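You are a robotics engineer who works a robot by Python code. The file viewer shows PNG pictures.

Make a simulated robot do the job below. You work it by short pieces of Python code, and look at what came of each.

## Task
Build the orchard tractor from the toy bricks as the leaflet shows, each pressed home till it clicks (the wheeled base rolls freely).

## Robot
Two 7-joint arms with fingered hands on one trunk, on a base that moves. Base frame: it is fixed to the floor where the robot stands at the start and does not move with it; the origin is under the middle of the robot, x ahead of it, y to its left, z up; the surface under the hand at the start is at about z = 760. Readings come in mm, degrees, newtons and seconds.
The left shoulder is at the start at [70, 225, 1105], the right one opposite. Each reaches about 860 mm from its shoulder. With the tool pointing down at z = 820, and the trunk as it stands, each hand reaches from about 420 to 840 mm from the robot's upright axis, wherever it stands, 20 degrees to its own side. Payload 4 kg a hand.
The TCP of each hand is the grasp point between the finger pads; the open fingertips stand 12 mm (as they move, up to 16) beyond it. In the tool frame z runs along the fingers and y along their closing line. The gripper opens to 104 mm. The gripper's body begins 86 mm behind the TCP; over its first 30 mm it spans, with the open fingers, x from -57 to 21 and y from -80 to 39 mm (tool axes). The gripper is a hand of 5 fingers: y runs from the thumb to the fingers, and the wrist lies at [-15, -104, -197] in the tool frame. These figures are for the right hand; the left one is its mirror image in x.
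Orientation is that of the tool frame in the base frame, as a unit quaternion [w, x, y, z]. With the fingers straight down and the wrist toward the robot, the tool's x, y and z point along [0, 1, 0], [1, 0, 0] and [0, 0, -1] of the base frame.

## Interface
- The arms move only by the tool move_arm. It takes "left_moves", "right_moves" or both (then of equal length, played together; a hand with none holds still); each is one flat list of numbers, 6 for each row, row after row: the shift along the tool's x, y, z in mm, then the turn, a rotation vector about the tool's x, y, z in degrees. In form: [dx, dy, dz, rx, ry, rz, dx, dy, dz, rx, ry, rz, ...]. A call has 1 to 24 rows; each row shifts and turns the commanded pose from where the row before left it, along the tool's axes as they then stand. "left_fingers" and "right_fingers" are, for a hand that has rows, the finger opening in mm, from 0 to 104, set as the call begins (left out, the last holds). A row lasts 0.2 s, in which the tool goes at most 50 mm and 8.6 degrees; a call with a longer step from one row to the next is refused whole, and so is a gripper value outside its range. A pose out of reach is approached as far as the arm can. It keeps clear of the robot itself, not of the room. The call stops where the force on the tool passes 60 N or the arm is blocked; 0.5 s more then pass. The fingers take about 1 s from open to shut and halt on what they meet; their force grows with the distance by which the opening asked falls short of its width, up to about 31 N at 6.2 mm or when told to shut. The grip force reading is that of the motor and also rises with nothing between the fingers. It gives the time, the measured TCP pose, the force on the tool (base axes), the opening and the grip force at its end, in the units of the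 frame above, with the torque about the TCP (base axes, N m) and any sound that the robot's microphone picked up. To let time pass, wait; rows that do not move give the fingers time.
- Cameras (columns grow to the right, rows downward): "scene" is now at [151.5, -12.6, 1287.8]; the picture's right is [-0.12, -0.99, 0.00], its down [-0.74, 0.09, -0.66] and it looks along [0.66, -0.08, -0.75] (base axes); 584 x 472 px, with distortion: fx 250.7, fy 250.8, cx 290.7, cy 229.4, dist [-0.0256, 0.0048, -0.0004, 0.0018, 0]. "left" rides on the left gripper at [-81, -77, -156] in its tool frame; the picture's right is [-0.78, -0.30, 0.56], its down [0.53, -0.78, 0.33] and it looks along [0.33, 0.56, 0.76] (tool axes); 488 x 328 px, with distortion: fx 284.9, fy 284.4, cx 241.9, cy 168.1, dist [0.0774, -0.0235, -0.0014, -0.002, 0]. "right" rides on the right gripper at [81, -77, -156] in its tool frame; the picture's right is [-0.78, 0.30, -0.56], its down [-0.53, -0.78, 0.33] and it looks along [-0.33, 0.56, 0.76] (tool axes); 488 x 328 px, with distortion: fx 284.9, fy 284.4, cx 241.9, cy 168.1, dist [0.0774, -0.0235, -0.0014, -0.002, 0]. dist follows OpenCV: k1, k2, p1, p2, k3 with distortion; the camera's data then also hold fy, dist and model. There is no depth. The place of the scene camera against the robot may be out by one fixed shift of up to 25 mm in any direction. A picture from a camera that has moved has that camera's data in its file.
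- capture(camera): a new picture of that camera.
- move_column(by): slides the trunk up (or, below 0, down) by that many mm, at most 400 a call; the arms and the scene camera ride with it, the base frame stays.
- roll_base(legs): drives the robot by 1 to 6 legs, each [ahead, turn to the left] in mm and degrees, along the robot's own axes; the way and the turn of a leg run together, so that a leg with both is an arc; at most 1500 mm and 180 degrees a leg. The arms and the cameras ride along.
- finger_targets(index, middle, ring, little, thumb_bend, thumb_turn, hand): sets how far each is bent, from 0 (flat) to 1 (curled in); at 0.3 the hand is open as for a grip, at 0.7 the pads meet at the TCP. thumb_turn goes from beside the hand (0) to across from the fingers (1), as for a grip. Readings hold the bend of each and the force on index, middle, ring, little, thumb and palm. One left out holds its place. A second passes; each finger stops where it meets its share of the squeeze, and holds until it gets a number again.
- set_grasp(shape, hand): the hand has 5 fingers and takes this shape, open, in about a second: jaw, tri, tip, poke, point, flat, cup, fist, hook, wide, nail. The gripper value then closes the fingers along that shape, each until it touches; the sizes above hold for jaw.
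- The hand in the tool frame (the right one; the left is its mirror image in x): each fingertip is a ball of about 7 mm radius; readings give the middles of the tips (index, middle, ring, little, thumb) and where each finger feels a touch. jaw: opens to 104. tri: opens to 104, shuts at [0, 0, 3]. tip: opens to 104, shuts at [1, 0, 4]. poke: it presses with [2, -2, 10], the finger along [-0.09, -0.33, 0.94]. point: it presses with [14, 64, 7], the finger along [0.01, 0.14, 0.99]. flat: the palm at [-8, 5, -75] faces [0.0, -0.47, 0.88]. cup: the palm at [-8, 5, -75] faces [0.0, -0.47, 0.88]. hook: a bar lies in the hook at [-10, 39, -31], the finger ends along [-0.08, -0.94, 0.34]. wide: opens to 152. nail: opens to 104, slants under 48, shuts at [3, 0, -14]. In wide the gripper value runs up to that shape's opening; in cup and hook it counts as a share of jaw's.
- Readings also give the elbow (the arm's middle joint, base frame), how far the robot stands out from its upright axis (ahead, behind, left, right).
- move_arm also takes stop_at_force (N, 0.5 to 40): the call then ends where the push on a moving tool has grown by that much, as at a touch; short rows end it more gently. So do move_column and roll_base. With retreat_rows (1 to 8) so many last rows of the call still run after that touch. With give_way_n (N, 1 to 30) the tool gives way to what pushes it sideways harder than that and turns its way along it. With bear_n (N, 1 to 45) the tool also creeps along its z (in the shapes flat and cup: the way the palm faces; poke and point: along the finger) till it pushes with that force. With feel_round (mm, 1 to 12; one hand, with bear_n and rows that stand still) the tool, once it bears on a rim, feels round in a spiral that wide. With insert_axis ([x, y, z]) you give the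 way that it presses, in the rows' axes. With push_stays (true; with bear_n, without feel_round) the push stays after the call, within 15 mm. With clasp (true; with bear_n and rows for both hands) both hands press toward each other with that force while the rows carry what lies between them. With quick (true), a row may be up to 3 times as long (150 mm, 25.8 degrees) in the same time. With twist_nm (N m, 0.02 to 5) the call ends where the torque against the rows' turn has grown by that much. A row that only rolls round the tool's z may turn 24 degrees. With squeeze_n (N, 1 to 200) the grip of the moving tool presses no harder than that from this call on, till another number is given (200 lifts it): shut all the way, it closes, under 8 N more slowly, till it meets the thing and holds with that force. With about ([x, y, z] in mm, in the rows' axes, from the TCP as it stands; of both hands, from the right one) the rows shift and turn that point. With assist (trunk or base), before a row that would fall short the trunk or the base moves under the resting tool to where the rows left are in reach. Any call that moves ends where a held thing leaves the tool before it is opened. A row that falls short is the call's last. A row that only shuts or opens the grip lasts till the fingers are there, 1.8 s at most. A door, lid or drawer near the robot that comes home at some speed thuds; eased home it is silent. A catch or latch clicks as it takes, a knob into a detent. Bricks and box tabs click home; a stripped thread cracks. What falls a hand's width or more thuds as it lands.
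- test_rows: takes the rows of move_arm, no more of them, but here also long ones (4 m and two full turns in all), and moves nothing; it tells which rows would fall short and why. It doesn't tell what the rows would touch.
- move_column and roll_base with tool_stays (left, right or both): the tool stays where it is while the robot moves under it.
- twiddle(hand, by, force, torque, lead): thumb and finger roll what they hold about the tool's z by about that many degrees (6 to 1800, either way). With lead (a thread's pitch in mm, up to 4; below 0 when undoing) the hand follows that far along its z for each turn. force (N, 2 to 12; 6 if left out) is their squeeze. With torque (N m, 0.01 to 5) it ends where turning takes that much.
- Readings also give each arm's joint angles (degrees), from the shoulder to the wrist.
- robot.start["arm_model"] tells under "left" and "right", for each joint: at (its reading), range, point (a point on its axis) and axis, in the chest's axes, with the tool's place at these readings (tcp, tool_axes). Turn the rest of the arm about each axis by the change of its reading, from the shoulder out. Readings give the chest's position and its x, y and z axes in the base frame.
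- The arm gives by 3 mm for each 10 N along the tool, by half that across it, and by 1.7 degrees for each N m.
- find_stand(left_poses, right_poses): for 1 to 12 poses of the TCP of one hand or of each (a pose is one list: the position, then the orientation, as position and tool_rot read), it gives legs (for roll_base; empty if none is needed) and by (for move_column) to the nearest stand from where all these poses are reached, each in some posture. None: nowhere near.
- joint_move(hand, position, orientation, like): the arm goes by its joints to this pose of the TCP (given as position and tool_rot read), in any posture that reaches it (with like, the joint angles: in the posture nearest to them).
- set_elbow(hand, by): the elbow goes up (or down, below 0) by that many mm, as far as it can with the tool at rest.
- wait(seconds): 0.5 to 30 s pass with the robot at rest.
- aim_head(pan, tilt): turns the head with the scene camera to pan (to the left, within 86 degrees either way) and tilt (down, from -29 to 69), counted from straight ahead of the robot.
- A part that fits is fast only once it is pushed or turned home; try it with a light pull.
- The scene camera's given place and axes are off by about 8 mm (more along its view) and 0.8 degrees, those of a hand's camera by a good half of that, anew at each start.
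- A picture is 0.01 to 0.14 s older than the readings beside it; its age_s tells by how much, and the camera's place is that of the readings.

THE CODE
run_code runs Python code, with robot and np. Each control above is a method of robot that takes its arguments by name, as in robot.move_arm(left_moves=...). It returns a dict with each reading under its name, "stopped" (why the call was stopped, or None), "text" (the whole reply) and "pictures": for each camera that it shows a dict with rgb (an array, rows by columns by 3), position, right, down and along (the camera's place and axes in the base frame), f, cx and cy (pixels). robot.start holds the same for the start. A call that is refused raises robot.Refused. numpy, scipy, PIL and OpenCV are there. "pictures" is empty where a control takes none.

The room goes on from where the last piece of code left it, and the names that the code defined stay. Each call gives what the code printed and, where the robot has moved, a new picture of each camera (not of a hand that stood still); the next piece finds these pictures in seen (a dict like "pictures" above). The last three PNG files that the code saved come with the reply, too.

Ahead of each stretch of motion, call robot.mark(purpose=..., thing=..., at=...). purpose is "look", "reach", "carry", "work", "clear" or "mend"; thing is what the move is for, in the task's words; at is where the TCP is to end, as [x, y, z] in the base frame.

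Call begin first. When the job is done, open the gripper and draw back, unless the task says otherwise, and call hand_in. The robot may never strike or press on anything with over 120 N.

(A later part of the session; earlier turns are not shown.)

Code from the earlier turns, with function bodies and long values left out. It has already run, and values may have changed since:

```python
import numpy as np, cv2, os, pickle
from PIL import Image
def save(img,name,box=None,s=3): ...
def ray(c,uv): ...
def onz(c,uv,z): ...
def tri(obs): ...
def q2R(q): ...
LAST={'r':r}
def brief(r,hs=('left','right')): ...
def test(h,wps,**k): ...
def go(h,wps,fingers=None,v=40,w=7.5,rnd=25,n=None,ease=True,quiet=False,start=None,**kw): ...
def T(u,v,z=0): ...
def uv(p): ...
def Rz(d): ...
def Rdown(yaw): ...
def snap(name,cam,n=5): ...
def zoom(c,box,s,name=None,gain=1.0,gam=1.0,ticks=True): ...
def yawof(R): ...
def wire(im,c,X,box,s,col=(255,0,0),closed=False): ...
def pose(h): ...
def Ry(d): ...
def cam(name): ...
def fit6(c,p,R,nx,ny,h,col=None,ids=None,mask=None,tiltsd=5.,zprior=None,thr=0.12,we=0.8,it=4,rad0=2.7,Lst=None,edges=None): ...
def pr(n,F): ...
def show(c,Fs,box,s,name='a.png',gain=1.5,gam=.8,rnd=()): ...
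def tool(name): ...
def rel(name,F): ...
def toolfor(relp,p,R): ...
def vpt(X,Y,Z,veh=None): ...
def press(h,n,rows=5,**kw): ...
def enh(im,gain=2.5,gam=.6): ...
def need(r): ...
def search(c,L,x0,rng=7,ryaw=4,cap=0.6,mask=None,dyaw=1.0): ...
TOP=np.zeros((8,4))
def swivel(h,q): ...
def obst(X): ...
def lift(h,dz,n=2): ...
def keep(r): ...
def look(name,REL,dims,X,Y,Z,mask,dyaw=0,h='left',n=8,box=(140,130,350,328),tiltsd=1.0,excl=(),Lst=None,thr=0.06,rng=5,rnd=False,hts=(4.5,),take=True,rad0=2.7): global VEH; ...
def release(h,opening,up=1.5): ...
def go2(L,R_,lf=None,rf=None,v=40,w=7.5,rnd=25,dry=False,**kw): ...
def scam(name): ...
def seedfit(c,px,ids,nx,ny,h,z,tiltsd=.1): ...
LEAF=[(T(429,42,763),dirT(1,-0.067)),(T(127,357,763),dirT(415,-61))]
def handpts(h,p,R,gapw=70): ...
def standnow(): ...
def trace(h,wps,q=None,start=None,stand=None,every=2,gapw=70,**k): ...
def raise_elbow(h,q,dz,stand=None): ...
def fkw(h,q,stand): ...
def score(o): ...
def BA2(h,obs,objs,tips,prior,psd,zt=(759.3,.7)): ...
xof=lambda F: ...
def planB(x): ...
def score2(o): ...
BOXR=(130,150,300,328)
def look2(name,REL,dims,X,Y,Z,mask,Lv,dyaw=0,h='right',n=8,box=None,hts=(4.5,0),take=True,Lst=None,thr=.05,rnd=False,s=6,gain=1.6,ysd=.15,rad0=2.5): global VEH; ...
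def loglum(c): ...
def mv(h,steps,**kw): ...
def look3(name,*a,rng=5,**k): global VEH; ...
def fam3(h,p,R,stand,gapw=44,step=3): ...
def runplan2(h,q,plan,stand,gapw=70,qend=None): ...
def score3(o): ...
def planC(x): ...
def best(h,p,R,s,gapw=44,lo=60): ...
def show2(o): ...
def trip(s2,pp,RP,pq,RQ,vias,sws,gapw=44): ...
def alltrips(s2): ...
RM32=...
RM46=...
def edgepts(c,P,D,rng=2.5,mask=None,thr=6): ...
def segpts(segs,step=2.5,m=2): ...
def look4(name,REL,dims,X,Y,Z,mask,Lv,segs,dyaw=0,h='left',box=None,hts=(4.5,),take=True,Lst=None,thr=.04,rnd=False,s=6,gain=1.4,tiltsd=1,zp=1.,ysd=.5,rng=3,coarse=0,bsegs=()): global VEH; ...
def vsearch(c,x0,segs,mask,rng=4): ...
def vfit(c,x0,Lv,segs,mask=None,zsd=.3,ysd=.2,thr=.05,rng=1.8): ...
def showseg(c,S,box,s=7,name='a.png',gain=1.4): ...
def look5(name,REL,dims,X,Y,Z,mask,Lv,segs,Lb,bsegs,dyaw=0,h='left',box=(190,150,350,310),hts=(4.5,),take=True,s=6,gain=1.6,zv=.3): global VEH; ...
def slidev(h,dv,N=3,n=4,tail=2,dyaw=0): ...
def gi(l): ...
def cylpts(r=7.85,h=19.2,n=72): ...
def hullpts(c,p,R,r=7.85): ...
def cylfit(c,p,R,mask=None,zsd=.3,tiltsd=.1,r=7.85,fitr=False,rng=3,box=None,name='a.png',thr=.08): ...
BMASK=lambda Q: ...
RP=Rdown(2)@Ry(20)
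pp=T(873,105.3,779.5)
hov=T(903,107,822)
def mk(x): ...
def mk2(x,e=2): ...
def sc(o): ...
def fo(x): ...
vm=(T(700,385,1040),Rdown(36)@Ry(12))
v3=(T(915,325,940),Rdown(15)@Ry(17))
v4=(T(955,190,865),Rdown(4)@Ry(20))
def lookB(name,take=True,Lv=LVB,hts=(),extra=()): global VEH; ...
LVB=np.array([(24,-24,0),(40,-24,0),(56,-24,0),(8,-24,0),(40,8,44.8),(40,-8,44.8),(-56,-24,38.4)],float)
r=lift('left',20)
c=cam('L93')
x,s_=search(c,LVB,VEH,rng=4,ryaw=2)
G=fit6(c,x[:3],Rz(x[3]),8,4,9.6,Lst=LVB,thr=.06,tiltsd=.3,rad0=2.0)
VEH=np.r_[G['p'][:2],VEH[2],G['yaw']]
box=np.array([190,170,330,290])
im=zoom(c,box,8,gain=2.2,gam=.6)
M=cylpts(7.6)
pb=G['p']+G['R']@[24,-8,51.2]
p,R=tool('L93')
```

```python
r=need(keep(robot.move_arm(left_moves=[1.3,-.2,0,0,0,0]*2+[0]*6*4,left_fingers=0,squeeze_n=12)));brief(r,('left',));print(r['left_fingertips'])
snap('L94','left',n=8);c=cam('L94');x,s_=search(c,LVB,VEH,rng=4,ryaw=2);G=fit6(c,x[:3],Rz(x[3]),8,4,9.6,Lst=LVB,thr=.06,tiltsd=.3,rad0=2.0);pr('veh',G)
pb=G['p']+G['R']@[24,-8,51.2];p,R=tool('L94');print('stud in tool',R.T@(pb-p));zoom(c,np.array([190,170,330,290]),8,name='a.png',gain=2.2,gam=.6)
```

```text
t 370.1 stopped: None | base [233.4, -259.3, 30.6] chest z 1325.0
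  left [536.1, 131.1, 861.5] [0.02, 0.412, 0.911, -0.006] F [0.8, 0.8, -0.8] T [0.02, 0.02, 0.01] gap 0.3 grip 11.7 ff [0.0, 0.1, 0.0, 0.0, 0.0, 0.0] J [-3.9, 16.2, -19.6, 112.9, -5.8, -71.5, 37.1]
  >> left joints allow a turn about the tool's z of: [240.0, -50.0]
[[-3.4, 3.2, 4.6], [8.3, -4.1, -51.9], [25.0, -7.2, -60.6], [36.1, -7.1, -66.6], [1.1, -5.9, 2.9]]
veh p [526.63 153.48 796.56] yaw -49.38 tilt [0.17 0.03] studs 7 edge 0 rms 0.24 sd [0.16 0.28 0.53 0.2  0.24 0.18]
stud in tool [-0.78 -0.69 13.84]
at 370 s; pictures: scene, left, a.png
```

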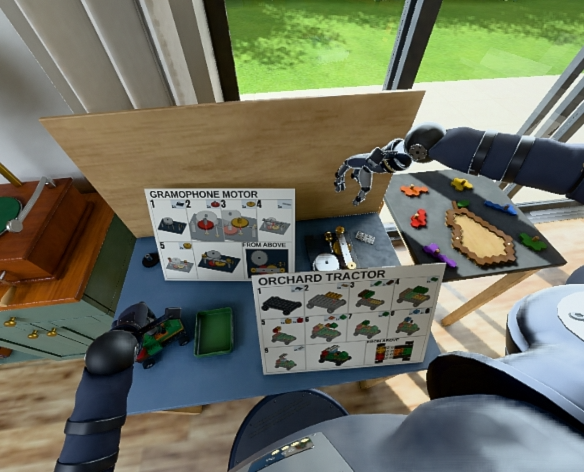

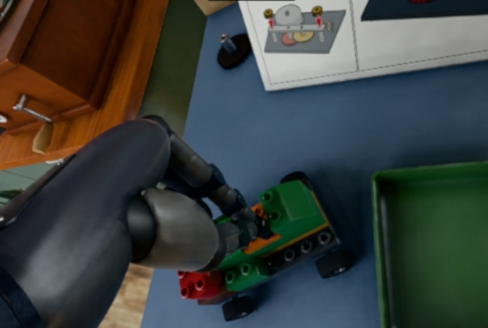

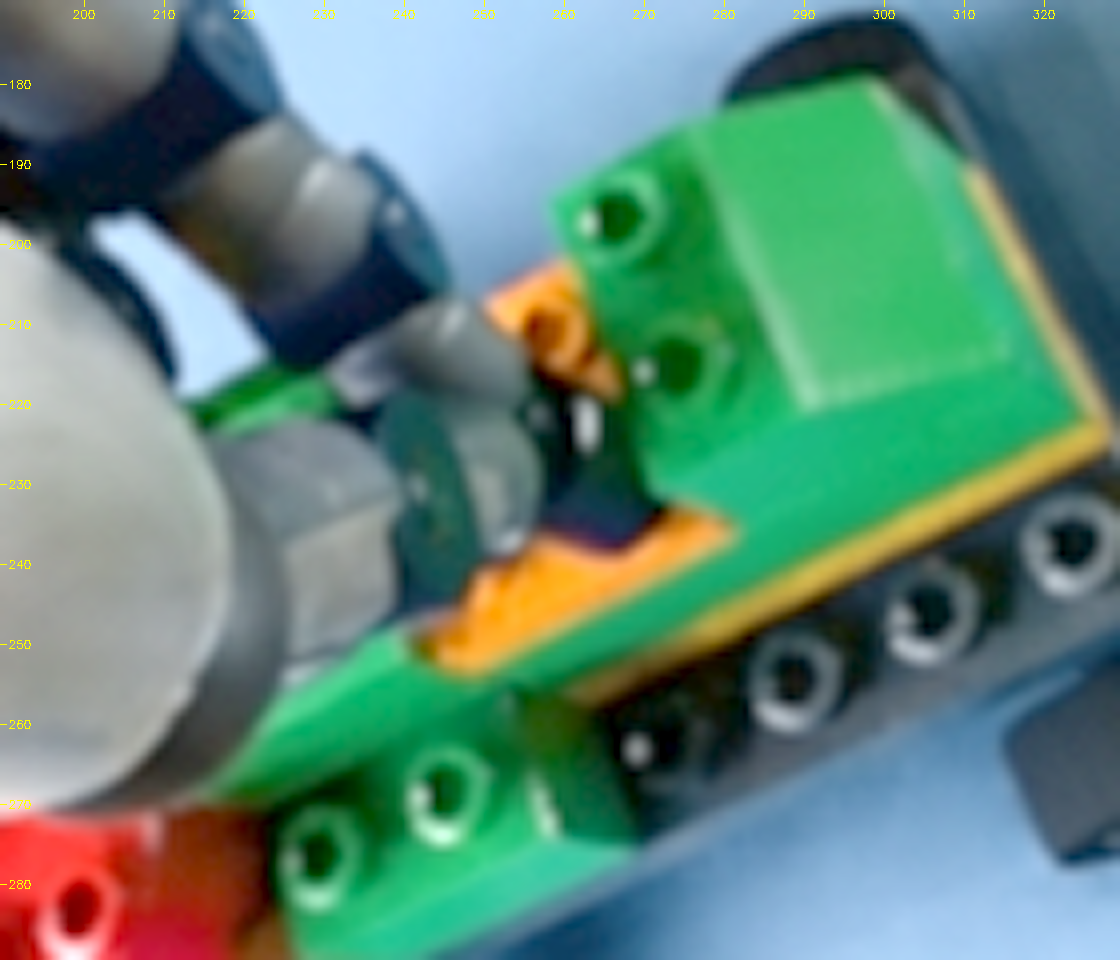

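```python
R_=q2R(LAST['r']['left_tool_rot']);ax=[float(k) for k in R_.T@[0,0,-1]]
r=need(keep(robot.move_arm(left_moves=[1.6,-2.2,0,0,0,0]+[0]*6*3,bear_n=2,insert_axis=ax)));brief(r,('left',));print(r['left_fingertips'],r.get('left_touch'))
r=need(press('left',10,rows=6))
snap('L95','left',n=8);c=cam('L95');x,s_=search(c,LVB,VEH,rng=4,ryaw=2);G=fit6(c,x[:3],Rz(x[3]),8,4,9.6,Lst=LVB,thr=.06,tiltsd=.3,rad0=2.0);pr('veh',G)
pb=G['p']+G['R']@[24,-8,51.2];p,R=tool('L95');print('stud in tool',R.T@(pb-p));zoom(c,np.array([190,170,330,290]),8,name='a.png',gain=2.2,gam=.6)
```

```text
t 371.4 stopped: None | base [233.4, -259.3, 30.6] chest z 1325.1
  left [533.7, 131.7, 860.4] [0.02, 0.412, 0.911, -0.004] F [0.5, -0.4, 1.2] T [-0.03, -0.06, 0.02] gap 0.3 grip 12.4 ff [0.1, 0.0, 0.0, 0.0, 0.0, 0.0] J [-4.5, 16.4, -19.4, 113.0, -5.8, -70.9, 37.2]
  >> left joints allow a turn about the tool's z of: [240.0, -50.0]
[[-3.4, 3.2, 4.6], [8.8, -2.8, -59.2], [25.5, -4.4, -65.1], [37.3, -6.0, -70.1], [1.1, -5.9, 2.9]] None
!!! 372.7 heard: click
t 372.7 stopped: None | base [233.4, -259.3, 30.6] chest z 1324.1
  left [535.3, 132.8, 857.5] [0.022, 0.412, 0.911, -0.004] F [-0.2, 0.7, 8.9] T [-0.01, -0.09, -0.03] gap 0.3 grip 12.4 ff [0.1, 0.1, 0.1, 0.1, 0.0, 0.1] J [-4.5, 16.3, -19.4, 112.7, -5.9, -70.3, 37.3]
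  >> left joints allow a turn about the tool's z of: [240.0, -50.0]
  >> heard: click
[[-3.5, 2.1, 4.5], [8.8, -2.8, -59.2], [25.5, -4.4, -65.1], [37.3, -6.0, -70.1], [1.1, -5.9, 2.9]] None
veh p [527.45 153.37 795.4 ] yaw -49.29 tilt [0.25 0.17] studs 7 edge 0 rms 0.22 sd [0.16 0.29 0.53 0.21 0.28 0.19]
stud in tool [-2.35  1.1  11.19]
at 373 s; pictures: scene, left, a.png
```

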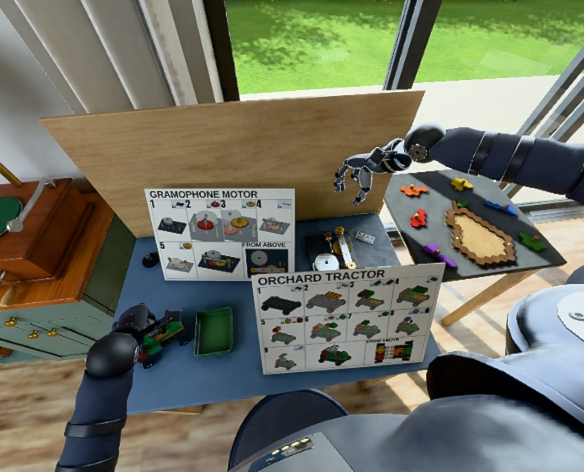

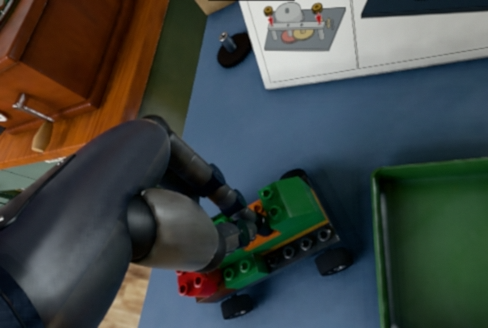

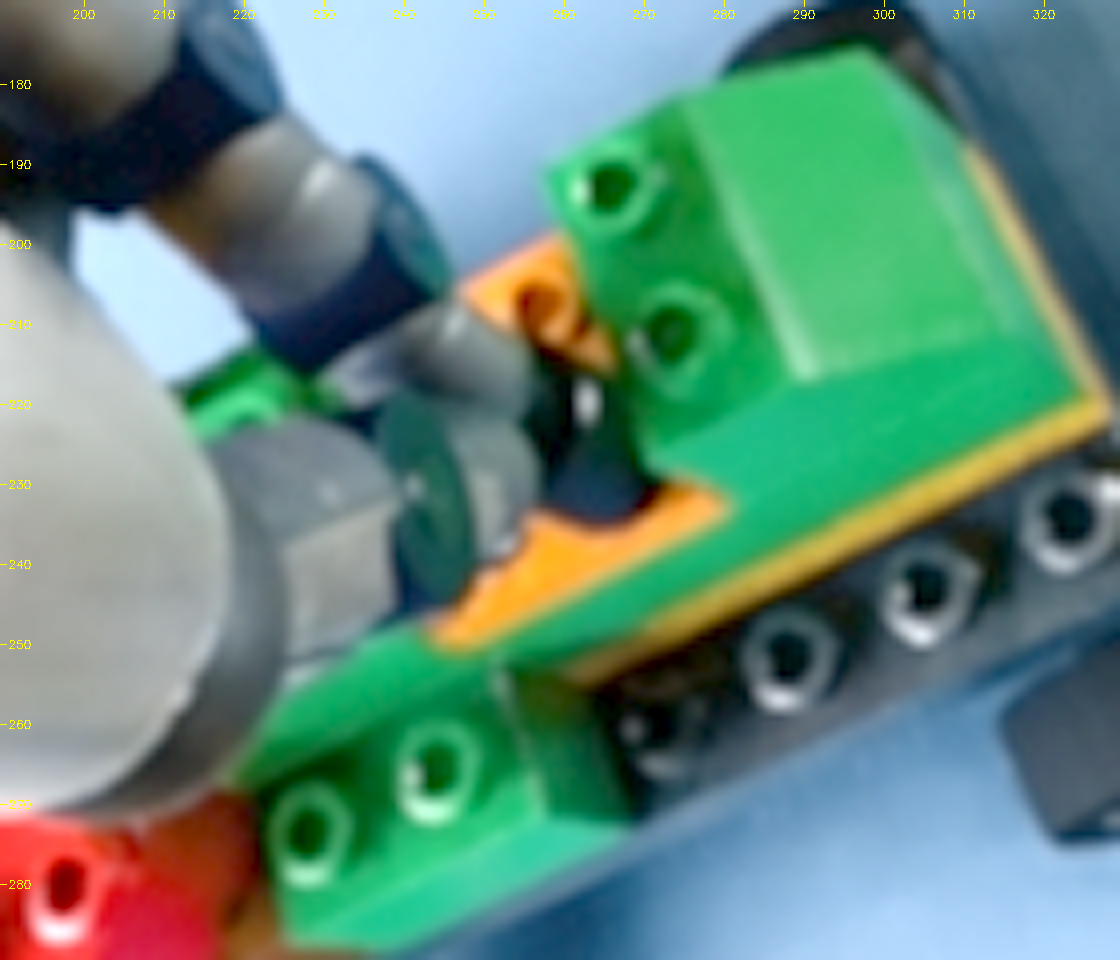

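```python
TOP[5,1]=51.2;VEH=np.r_[G['p'][:2],VEH[2],G['yaw']]
robot.mark(purpose='reach',thing='blue 2x2 brick',at=[float(k) for k in pp])
r=need(keep(robot.set_elbow(hand='right',by=-150)));brief(r);print(uv(np.array(r['right_elbow'])))
WR=[v3,v4,(hov,RP)];q=trace('right',WR,v=42,gapw=50);trace('right',[(pp,RP)],q=q,gapw=50)
pl_,Rl_=pose('left');WL=[(pl_+[0,0,40],Rl_),(np.array([500,300,915.]),Rdown(41)),(np.array([468,378,910.]),Rdown(41))]
t=go2(WL,WR,v=42,dry=True)
```

```text
t 374.8 stopped: None | base [233.4, -259.3, 30.6] chest z 1324.7
  left [535.3, 133.0, 857.4] [0.022, 0.412, 0.911, -0.004] F [0.7, 0.3, 8.1] T [0.01, -0.08, 0.03] gap 0.3 grip 11.4 ff [0.0, 0.1, 0.1, 0.1, 0.0, 0.0] J [-4.5, 16.4, -19.4, 112.9, -5.9, -70.4, 37.3]
  right [860.6, -324.8, 1042.2] [-0.095, 0.451, 0.886, 0.047] F [-0.3, 0.4, -0.6] T [0.01, -0.03, 0.01] gap 45.5 grip 0.1 ff [0.0, 0.0, 0.0, 0.1, 0.1, 0.0] J [7.6, 55.3, 1.9, 107.8, 63.6, -70.6, 12.7]
[ 932.19   48.54 1140.9 ]
0 [ 715.  381. 1035.] q [  3  56   6 108  64 -69  12] e 0 sw 57 elbow [ 941.   37. 1142.] (100, 103, 198)
2 [ 783.  362. 1002.] q [-14  54  21 106  66 -64   7] e 0 sw 59 elbow [ 954.  -18. 1136.] (97, 127, 176)
4 [852. 343. 970.] q [-23  49  31 101  69 -61   0] e 0 sw 59 elbow [ 952.  -60. 1126.] (93, 117, 181)
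6 [916. 316. 936.] q [-29  44  39  94  72 -58  -7] e 0 sw 59 elbow [ 944.  -94. 1117.] (102, 86, 201)
8 [937. 251. 899.] q [-37  34  45  97  74 -55 -12] e 0 sw 61 elbow [ 921. -157. 1105.] (106, 38, 204)
10 [949. 184. 862.] q [-43  24  48  97  77 -51 -19] e 0 sw 65 elbow [ 889. -211. 1101.] (126, 47, 221)
12 [913. 122. 830.] q [-48  13  47 103  76 -46 -24] e 0 sw 70 elbow [ 843. -262. 1101.] (122, 50, 216)
13 [903. 107. 822.] q [-49  11  46 103  76 -45 -26] e 0 sw 71 elbow [ 830. -273. 1103.] (123, 39, 218)
min gaps (arm, hand, motor) [ 93  36 175] max err 0.3
0 [895. 107. 811.] q [-48  10  45 103  75 -44 -26] e 0 sw 71 elbow [ 825. -272. 1098.] (115, 33, 212)
2 [873. 105. 780.] q [-45   7  41 100  73 -41 -29] e 0 sw 69 elbow [ 808. -268. 1085.] (90, 12, 196)
min gaps (arm, hand, motor) [ 90  12 196] max err 0.1
every row is in reach
left fingertips at the last pose, as now bent (base frame): [[471.0, 378.0, 901.0], [460.0, 384.0, 964.0], [448.0, 396.0, 972.0], [439.0, 403.0, 976.0], [462.0, 376.0, 902.0]]
right fingertips at the last pose, as now bent (base frame): [[667.0, -576.0, 821.0], [667.0, -592.0, 815.0], [632.0, -629.0, 866.0], [630.0, -642.0, 868.0], [606.0, -588.0, 819.0]]
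at 375 s; pictures: scene
```

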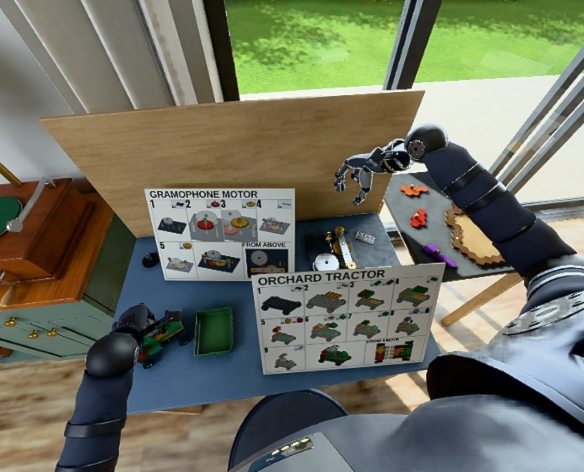

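```python
Py=tri([(cam('R1'),(417.6,110)),(cam('R2'),(406,143)),(scam('S79'),(462,180))]);print(Py,uv(Py[0]))
if Py[0][2]<815:
    r=need(go2(WL,WR,v=42,rf=48));snap('R48','right',n=8);save(enh(cam('R48')['rgb'],1.1,.9),'a.png',s=2.5)
```

```text
(array([1275.02, -883.88,  774.23]), [array([-1.6,  1. ]), array([-1.1,  0.2]), array([ 1.9, -0.5])]) [1335.38  664.07  774.23]
t 378.1 stopped: None | base [233.4, -259.3, 30.6] chest z 1323.7
  left [467.6, 377.6, 904.9] [-0.001, 0.413, 0.911, -0.003] F [0.6, -0.3, 0.7] T [-0.01, 0.02, -0.01] gap 0.3 grip 11.5 ff [0.0, 0.0, 0.0, 0.0, 0.1, 0.1] J [4.3, 37.7, 1.7, 95.8, 29.7, -64.3, 14.1]
  right [635.9, -587.3, 822.6] [-0.125, 0.682, 0.71, 0.119] F [0.3, 0.3, -0.5] T [0.01, 0.0, -0.01] gap 47.2 grip 0.0 ff [0.0, 0.0, 0.0, 0.0, 0.0, 0.1] J [-49.0, 10.8, 46.0, 103.4, 75.8, -45.1, -25.8]
  >> left joints allow a turn about the tool's z of: [140.0, -180.0]
  >> right joints allow a turn about the tool's z of: [270.0, -170.0]
at 378 s; pictures: scene, right, left, a.png
```

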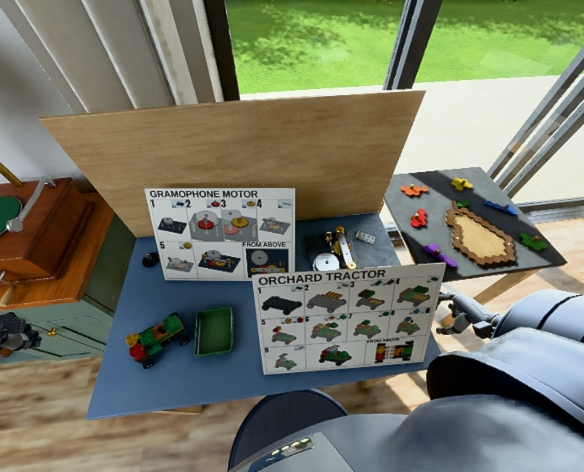

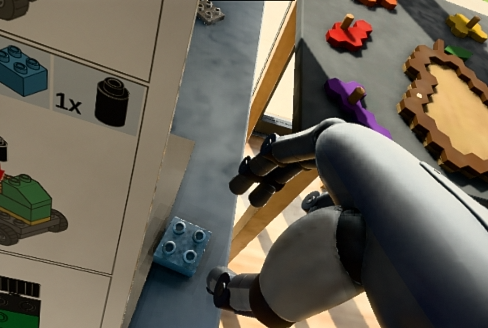

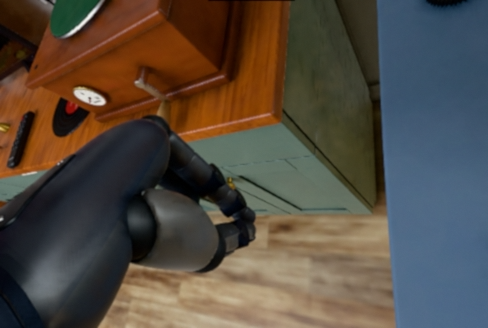

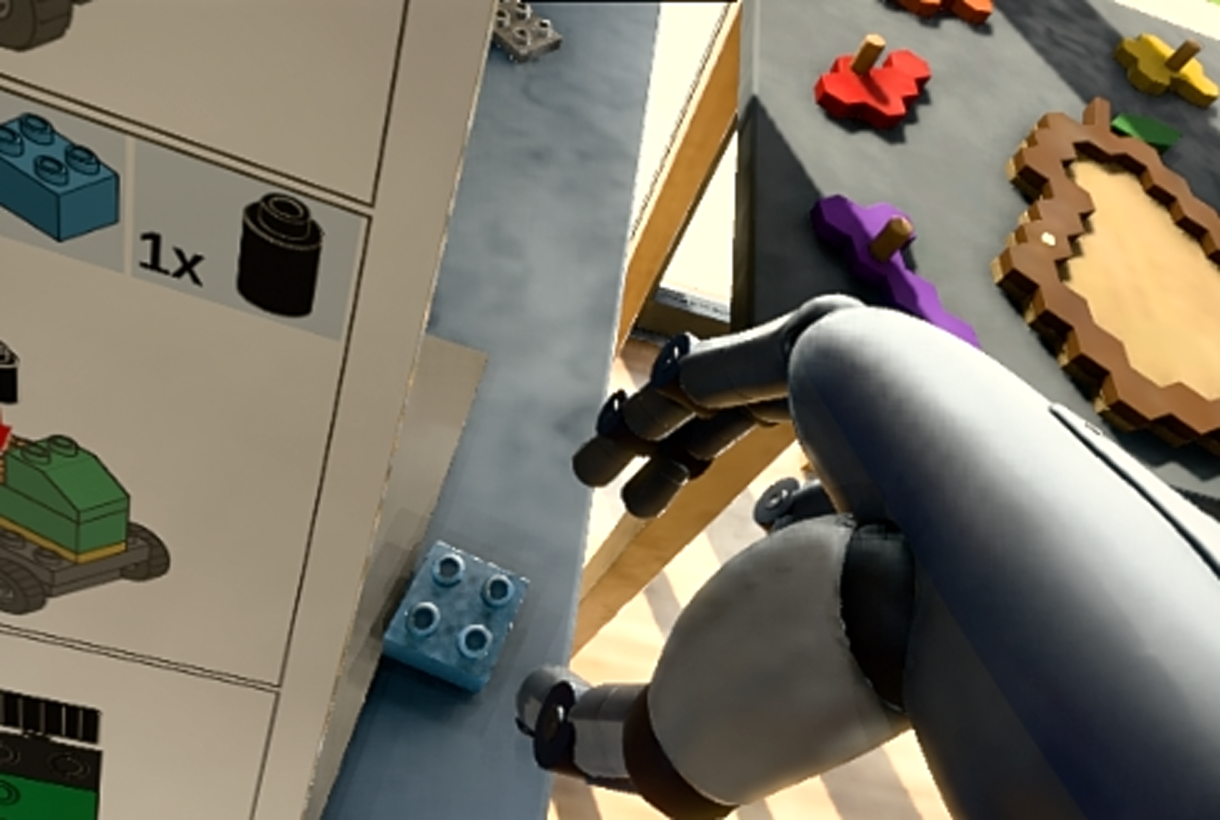

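```python
c=cam('R48');px=np.array([(449,568),(497,590),(424,618),(475,640)])/2.5-.3
FBl=seedfit(c,px,[(1,1),(1,0),(0,1),(0,0)],2,2,19.2,783.7);pr('blue',FBl);print(uv(FBl['p']))
show(c,[FBl],np.array([130,190,250,300]),9,'a.png',gain=1.4)
# sheet edge: intersect rays with sheet plane
O,Uu=LEAF[0];Uu=Uu/np.linalg.norm(Uu);Vv=np.array([-Uu[1],Uu[0],0])*0.5+np.array([0,0,.866]);nn=np.cross(Uu,Vv)
for e in np.array([(497,5),(462,180),(428,325),(390,470),(352,615),(305,815)])/2.5:
    d=ray(c,[e])[0];o=np.array(c['position']);X=o+d*((O-o)@nn)/(d@nn);print(uv(X).round(),((X-O)@Uu).round(1))
for e in np.array([(487,353),(432,520),(378,660),(325,815)])/2.5:print('foot',uv(onz(c,[e],762)[0]).round())
print('table edge',[uv(onz(c,[np.array(e)/2.5],760)[0]).round() for e in ((612,370),(550,810))])
```

```text
blue p [ 627.24 -558.21  783.74] yaw 0.53 tilt [-0. -0.] studs 4 edge 0 rms 0.11 sd [0.36 0.1  1.18 0.1  0.1  0.49]
[873.7  105.02 783.74]
[858. 119. 946.] 422.5
[857. 110. 930.] 422.9
[857. 100. 913.] 422.9
[855.  89. 893.] 422.4
[854.  74. 867.] 422.1
[853.  48. 822.] 422.7
foot [862. 209. 762.]
foot [859. 137. 762.]
foot [855.  90. 762.]
foot [853.  51. 762.]
table edge [array([913., 218., 760.]), array([913.,  59., 760.])]
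at 378 s; pictures: a.png
```

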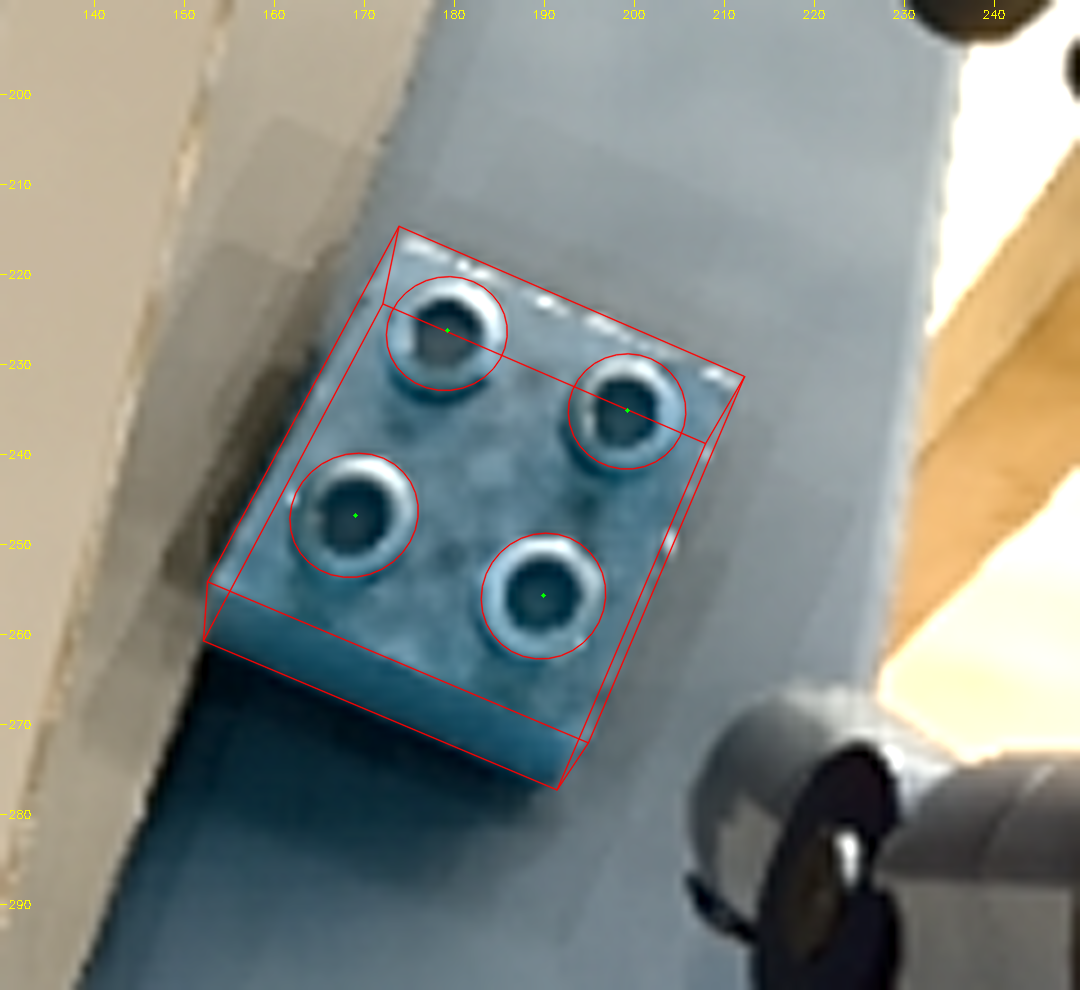

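```python
RP=Rdown(3)@Ry(20);pp=np.r_[FBl['p'][:2],773.5]-RP@np.array([-.5,-1,3.7]);print(pp,uv(pp))
H,rad=handpts('right',pp,RP,46);print((obst(H)-rad-2.5).round())
r=need(go('right',[(pp+RP@np.array([0,0,-20]),RP),(pp,RP)],n=5,rnd=8,stop_at_force=4));print(r['right_fingertips'])
snap('R49','right',n=8);c=cam('R49');F=fit6(c,FBl['p'],FBl['R'],2,2,19.2,tiltsd=.1,zprior=(783.7,1),mask=RM46,thr=.05);pr('blue',F);print(rel('R49',F)[0],tool('R49')[1].T@(F['p']-[0,0,10.2]-tool('R49')[0]))
show(c,[F],np.array([130,130,350,328]),5,'a.png',gain=1.4)
```

```text
[ 628.28 -558.95  777.15] [874.65 105.86 777.15]
[ 45.  72.  91.  96.  39.  88.  95.  80.  90.  24.  12.  16.  87.  97.  80. 103.  62.  65.  33.  64.  33.  61.  94.]
t 380.6 stopped: None | base [233.4, -259.3, 30.6] chest z 1323.7
  right [628.4, -556.8, 779.0] [-0.126, 0.679, 0.713, 0.12] F [0.0, -0.3, 0.3] T [0.01, 0.02, 0.02] gap 47.2 grip 0.1 ff [0.1, 0.1, 0.1, 0.0, 0.1, 0.0] J [-45.3, 7.9, 40.8, 99.3, 73.2, -41.0, -29.6]
  >> right joints allow a turn about the tool's z of: [50.0, -170.0]
[[8.6, 31.9, 4.7], [-9.0, 31.1, 3.6], [-25.1, -7.3, -55.8], [-35.5, -8.8, -62.1], [-0.1, -31.9, 3.4]]
blue p [ 627.17 -557.15  783.48] yaw 0.15 tilt [ 0. -0.] studs 2 edge 0 rms 0.07 sd [0.44 0.2  0.96 0.1  0.1  0.81]
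[ 1.38 -2.08 -4.79] [-2.12 -2.07  4.79]
at 381 s; pictures: scene, right, a.png
```

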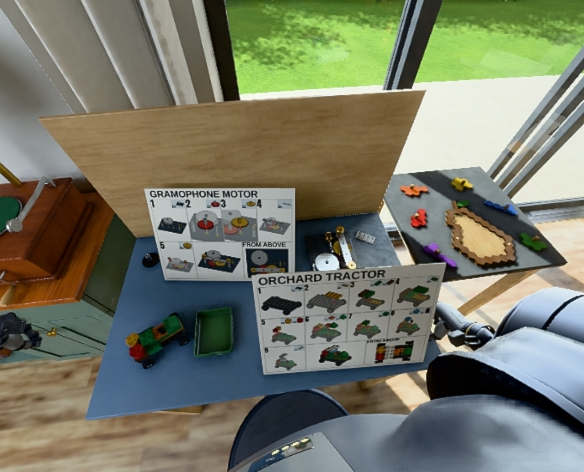

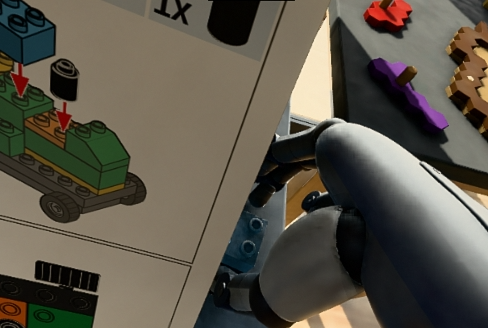

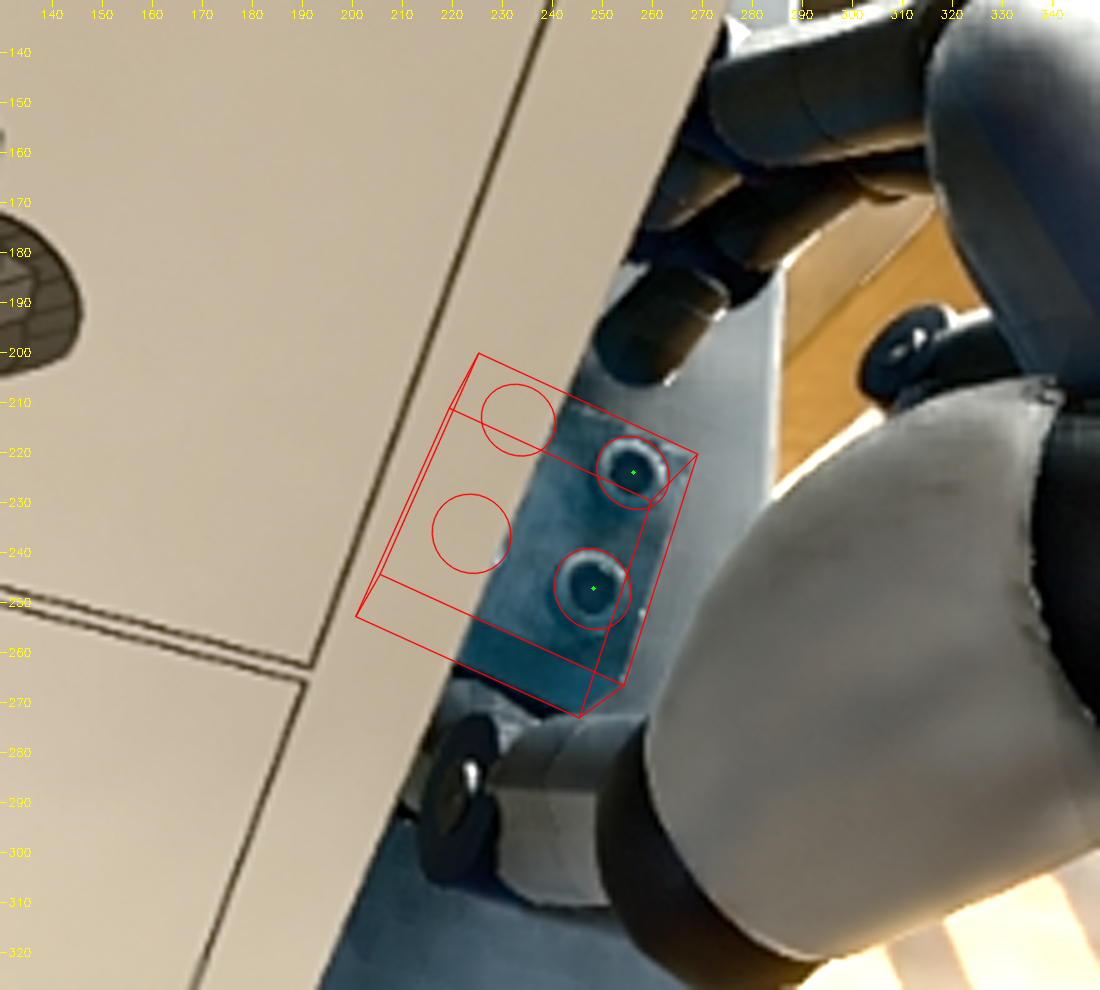

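```python
r=need(keep(robot.move_arm(right_moves=[-1.2,-.7,1.0,0,0,0]+[0]*6*5,right_fingers=0,squeeze_n=20)));brief(r,('right',));print(r['right_fingertips'],r.get('right_touch'))
snap('R50','right',n=8);c=cam('R50');F=fit6(c,F['p'],Rz(2.5),2,2,19.2,tiltsd=.1,zprior=(783.7,1),mask=RM32,thr=.05);pr('blue',F);print(rel('R50',F)[0],tool('R50')[1].T@(F['p']-[0,0,10.2]-tool('R50')[0]))
show(c,[F],np.array([130,130,350,328]),5,'a.png',gain=1.4)
```

```text
t 382.3 stopped: None | base [233.4, -259.3, 30.6] chest z 1323.7
  right [628.5, -558.4, 777.3] [-0.126, 0.679, 0.713, 0.12] F [-0.2, -0.5, 0.9] T [0.01, -0.05, -0.02] gap 23.7 grip 20.1 ff [10.5, 8.4, 0.1, 0.0, 19.0, 0.1] J [-45.3, 7.9, 40.8, 99.1, 73.5, -41.0, -30.0]
  >> right joints allow a turn about the tool's z of: [50.0, -170.0]
[[9.6, 17.8, 3.0], [-9.8, 19.1, 3.6], [-24.9, -6.2, -60.3], [-35.7, -8.1, -65.6], [-0.4, -21.9, 2.8]] [[7.8, 13.7, 3.6], [-9.6, 14.6, 4.1], None, None, [0.1, -17.9, 3.1]]
blue p [ 626.03 -557.13  783.49] yaw 3.77 tilt [ 0. -0.] studs 2 edge 0 rms 0.06 sd [0.44 0.2  0.96 0.1  0.1  0.8 ]
[ 2.72 -1.91 -6.17] [-0.77 -1.9   3.42]
at 382 s; pictures: scene, right, a.png
```

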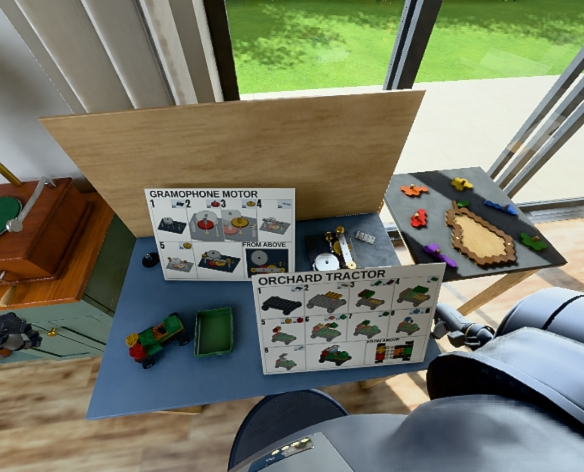

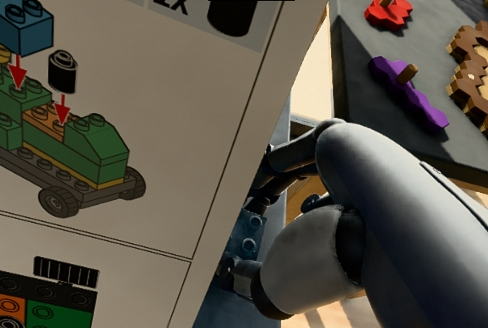

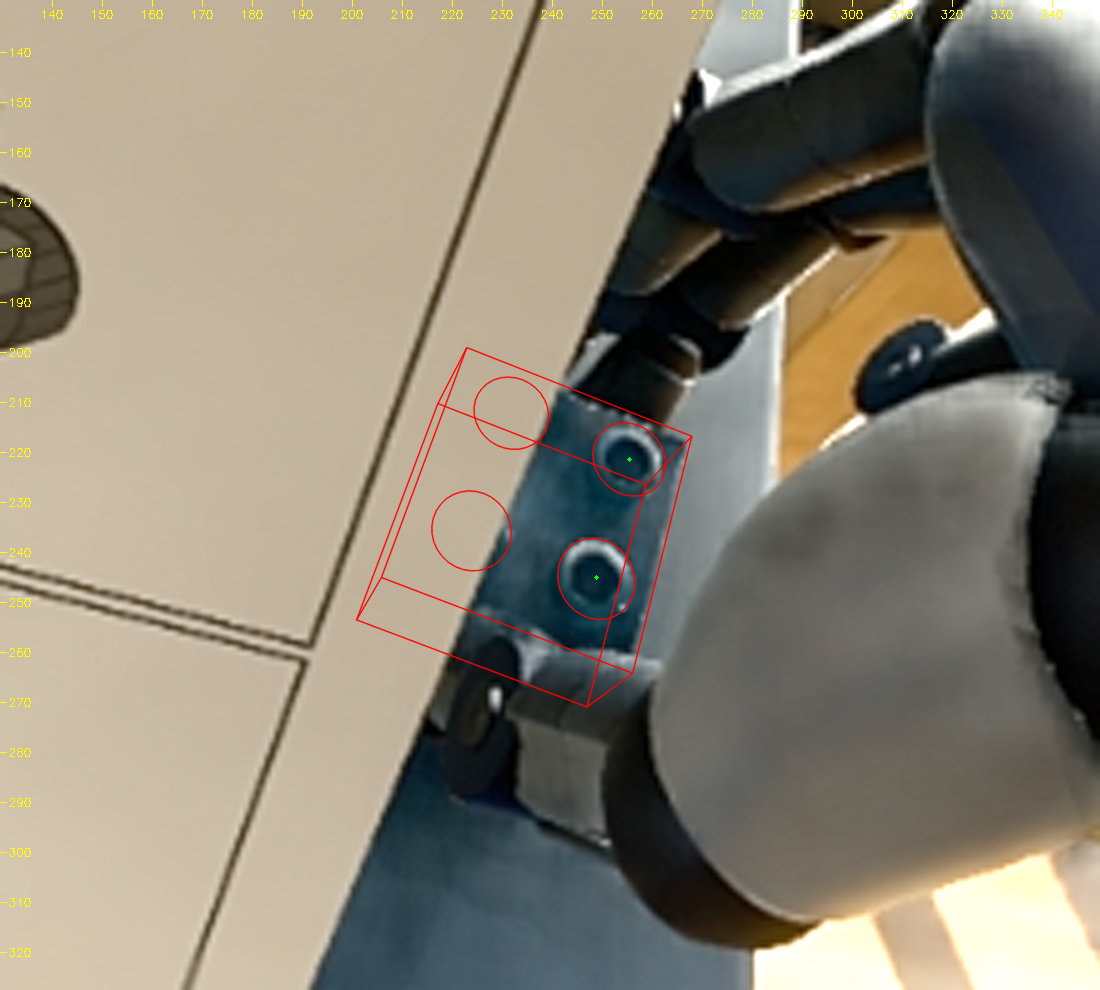

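```python
F['R']=Rz(3.2-90);RELBL=rel('R50',F);seat=toolfor(RELBL,vpt(-16,0,57.6),Rz(VEH[3]));print(seat[0],yawof(seat[1]))
q0=np.array(LAST['r']['right_joint angles']);st=standnow();p0,R0=pose('right')
v1b=(T(330,300,1030),Rdown(41)@Ry(18))
for (u2,v2) in ((700,385),(600,362),(500,340)):
    vmm=(T(u2,v2,1042),Rdown(38)@Ry(16))
    o=runplan2('right',q0,[(hov,R0),v4,v3,vm,vmm],st,32);print(u2,'arrive',show2(o),round(-swivel('right',o[4])),uv(fkw('right',o[4],st)[2][3]).round())
    for up in (120,150,180,210):
        q1=raise_elbow('right',o[4].astype(float),up,st)
        o2=runplan2('right',q1,[v1b,(seat[0]+[0,0,70],seat[1]),seat],st,32);print('    up',up,q1.round().astype(int),show2(o2),round(-swivel('right',o2[4])))
```

```text
[518.75 166.39 846.17] 40.226593579200404
700 arrive ([93, 35, 17, 0], [7, 58, 2, 105, 71, -67, 9], 11) 59 [ 942.   51. 1153.]
    up 120 [ 28  81 -38 105  86 -42  15] ([10, 53, 4, 0], [34, -7, -74, 70, 2, -56, 77], 9) 37
    up 150 [ 63  84 -78 105  89 -37  16] ([27, 53, -1, 0], [47, -6, -93, 70, 12, -54, 94], 11) 61
    up 180 [ 112   82 -131  105   94  -31   15] ([46, 53, 2, 0], [64, -10, -116, 70, 23, -49, 116], 15) 92
    up 210 [ 126   80 -147  105   97  -27   15] ([51, 53, 0, 0], [66, -11, -119, 70, 24, -47, 119], 18) 96
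600 arrive ([71, 35, 17, 0], [16, 50, -11, 114, 57, -72, 25], 11) 53 [ 902.   77. 1122.]
    up 120 [ 42  71 -52 114  65 -49  39] ([18, 57, 14, 0], [38, -7, -79, 70, 5, -55, 82], 7) 44
    up 150 [ 60  74 -73 114  67 -44  43] ([28, 57, 11, 0], [45, -6, -90, 70, 10, -54, 91], 7) 57
    up 180 [ 80  75 -97 114  67 -38  46] ([30, 57, 10, 0], [54, -7, -102, 70, 16, -52, 102], 9) 73
    up 210 [ 100   73 -120  114   68  -32   50] ([40, 57, 13, 0], [61, -9, -112, 70, 21, -50, 112], 11) 86
500 arrive ([32, 35, 17, 0], [26, 38, -24, 117, 43, -79, 36], 11) 45 [ 834.  113. 1094.]
    up 120 [ 53  58 -63 117  51 -58  56] ([26, 84, 17, 0], [41, -6, -84, 70, 7, -55, 86], 7) 50
    up 150 [ 63  60 -75 117  52 -54  61] ([28, 84, 17, 0], [46, -6, -91, 70, 11, -54, 93], 7) 59
    up 180 [ 74  60 -88 117  52 -49  65] ([28, 84, 17, 0], [51, -6, -98, 70, 15, -53, 99], 7) 68
    up 210 [  86   60 -103  117   52  -44   71] ([33, 84, 16, 0], [57, -7, -106, 70, 18, -51, 106], 7) 79
at 382 s; pictures: none, as the robot has not moved
```

```python
vmm=(T(600,362,1045),Rdown(38)@Ry(16))
WR=[(p0+R0@np.array([0,0,-14]),R0),(hov,R0),v4,v3,(T(740,375,1040),vm[1]),vmm]
q=trace('right',WR,v=42,gapw=32,rnd=15)
robot.mark(purpose='carry',thing='blue 2x2 brick',at=[float(k) for k in seat[0]])
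r=need(keep(robot.move_arm(right_moves=[0,0,-6,0,0,0,-1,0,-10,0,0,0])))
r=need(go('right',WR[1:],v=42,rnd=15))
r=need(keep(robot.set_elbow(hand='right',by=230)));brief(r,('right',));print(uv(np.array(r['right_elbow'])))
WR=[v1b,(seat[0]+[0,0,75],seat[1]),(seat[0]+[0,0,36],seat[1])];q=trace('right',WR,v=42,gapw=32);trace('right',[seat],q=q,gapw=32)
test('right',WR+[seat,(seat[0]-[0,0,8],seat[1])]);
```

```text
0 [883. 106. 795.] q [-47   9  43 101  74 -43 -28] e 0 sw 71 elbow [ 817. -270. 1092.] (102, 22, 208)
2 [928. 147. 843.] q [-46  18  48 101  76 -48 -22] e 0 sw 68 elbow [ 863. -242. 1100.] (123, 53, 219)
4 [948. 214. 878.] q [-41  29  47  97  76 -52 -16] e 0 sw 63 elbow [ 905. -187. 1103.] (118, 37, 215)
6 [927. 284. 917.] q [-34  39  42  96  73 -56  -9] e 0 sw 60 elbow [ 934. -125. 1110.] (101, 59, 200)
8 [884. 334. 958.] q [-26  48  35  97  72 -60  -4] e 0 sw 60 elbow [ 951.  -73. 1125.] (99, 109, 191)
10 [814. 354. 998.] q [-19  54  27 104  70 -63   3] e 0 sw 61 elbow [ 959.  -35. 1140.] (104, 133, 186)
12 [ 744.  373. 1037.] q [ -4  60  12 107  70 -66   8] e 0 sw 62 elbow [ 959.   21. 1160.] (119, 110, 202)
14 [ 662.  368. 1043.] q [  8  56  -2 112  63 -69  19] e 0 sw 58 elbow [ 933.   54. 1143.] (97, 93, 214)
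16 [ 600.  362. 1045.] q [ 16  50 -11 114  57 -73  25] e 0 sw 52 elbow [ 900.   79. 1122.] (72, 60, 229)
min gaps (arm, hand, motor) [ 72  22 186] max err 0.3
t 387.1 stopped: None | base [233.4, -259.3, 30.6] chest z 1324.8
  right [815.7, -238.7, 1047.1] [-0.122, 0.433, 0.891, 0.062] F [0.3, 0.8, 0.8] T [0.02, 0.01, -0.01] gap 23.4 grip 19.9 ff [10.3, 8.4, 0.0, 0.1, 18.9, 0.0] J [15.7, 49.9, -10.2, 114.6, 56.7, -72.4, 24.9]
  >> right joints allow a turn about the tool's z of: [140.0, -190.0]
t 390.1 stopped: None | base [233.4, -259.3, 30.6] chest z 1327.6
  right [817.0, -238.8, 1046.2] [-0.124, 0.434, 0.89, 0.065] F [0.7, 0.2, 0.4] T [0.0, 0.01, -0.02] gap 23.4 grip 20.3 ff [10.4, 8.3, 0.0, 0.1, 18.8, 0.0] J [106.5, 71.9, -127.8, 114.4, 66.7, -29.7, 52.5]
[ 945.59  127.03 1351.2 ]
0 [ 583.  357. 1045.] q [ 105   69 -127  115   62  -30   59] e 0 sw 107 elbow [ 937.  145. 1350.] (181, 57, 230)
2 [ 504.  339. 1040.] q [  99   58 -121  117   50  -35   78] e 0 sw 107 elbow [ 887.  192. 1347.] (168, 69, 243)
4 [ 425.  321. 1036.] q [  94   45 -115  114   45  -41   89] e 0 sw 105 elbow [ 823.  230. 1337.] (155, 91, 279)
6 [ 345.  303. 1031.] q [  91   32 -112  108   44  -46   96] e 0 sw 104 elbow [ 751.  253. 1325.] (143, 98, 326)
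8 [ 281.  264. 1002.] q [  85   20 -110  104   38  -51  104] e 0 sw 100 elbow [ 685.  257. 1293.] (111, 105, 354)
10 [222. 219. 967.] q [  79    9 -110   96   33  -55  109] e 0 sw 96 elbow [ 621.  244. 1256.] (98, 114, 389)
12 [163. 175. 933.] q [  72   -3 -110   85   29  -56  112] e 0 sw 92 elbow [ 559.  213. 1222.] (90, 146, 428)
14 [143. 161. 882.] q [  66   -9 -113   75   25  -52  114] e 0 sw 89 elbow [ 536.  186. 1189.] (64, 151, 427)
min gaps (arm, hand, motor) [ 64  57 230] max err 0.3
0 [143. 161. 846.] q [  62  -10 -114   69   22  -49  114] e 0 sw 89 elbow [ 532.  172. 1169.] (44, 142, 413)
min gaps (arm, hand, motor) [ 44 142 413] max err 0.3
every row is in reach
right fingertips at the last pose, as now bent (base frame): [[524.0, 186.0, 837.0], [534.0, 174.0, 831.0], [542.0, 130.0, 890.0], [550.0, 119.0, 892.0], [498.0, 154.0, 835.0]]
at 390 s; pictures: scene, right
```

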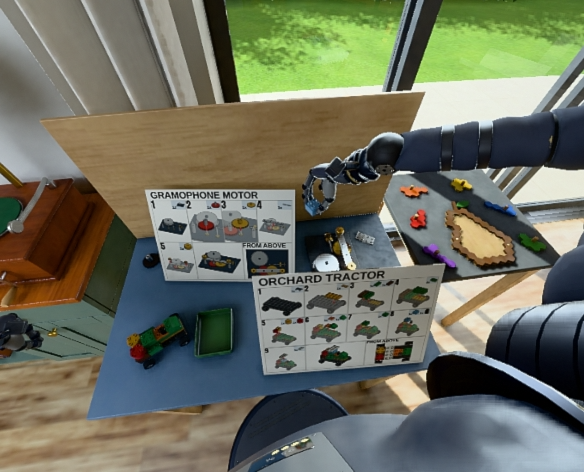

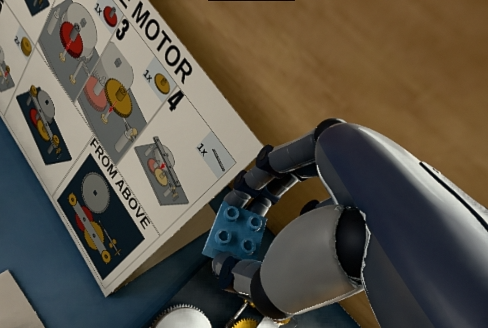

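```python
r=need(go('right',WR,v=42))
F,G,Fs=look('R51',RELBL,(2,2,19.2),-16,0,38.4,RM32,h='right',box=BOXR,hts=(38,),tiltsd=2);print(rel('R51',F)[0],RELBL[0])
```

```text
t 393.5 stopped: None | base [233.4, -259.3, 30.6] chest z 1325.0
  right [515.0, 165.3, 882.9] [-0.158, 0.412, 0.894, 0.07] F [-0.6, 0.3, -0.8] T [0.01, -0.01, 0.01] gap 23.2 grip 20.2 ff [10.6, 8.6, 0.0, 0.0, 19.2, 0.0] J [56.4, -5.5, -99.6, 76.2, 19.1, -57.0, 100.6]
  >> right joints allow a turn about the tool's z of: [30.0, -110.0]
veh p [527.01 154.26 794.83] yaw -49.31 tilt [0.41 0.08] studs 9 edge 0 rms 0.10 sd [0.44 0.35 0.84 0.36 0.53 0.2 ]
FREE [-0.23 -3.48 34.37] yaw 1.22 tilt [-0.74 -0.49] n 4 rms 0.05 sdz 1.4 | by hand pose height 36.8
  if at 38.0: [-1.11 -5.23 37.96] yaw 1.22 tilt [0.04 0.16] rms 0.27
[ 1.61 -1.34 -3.99] [ 2.72 -1.91 -6.17]
at 393 s; pictures: scene, right, a.png
```

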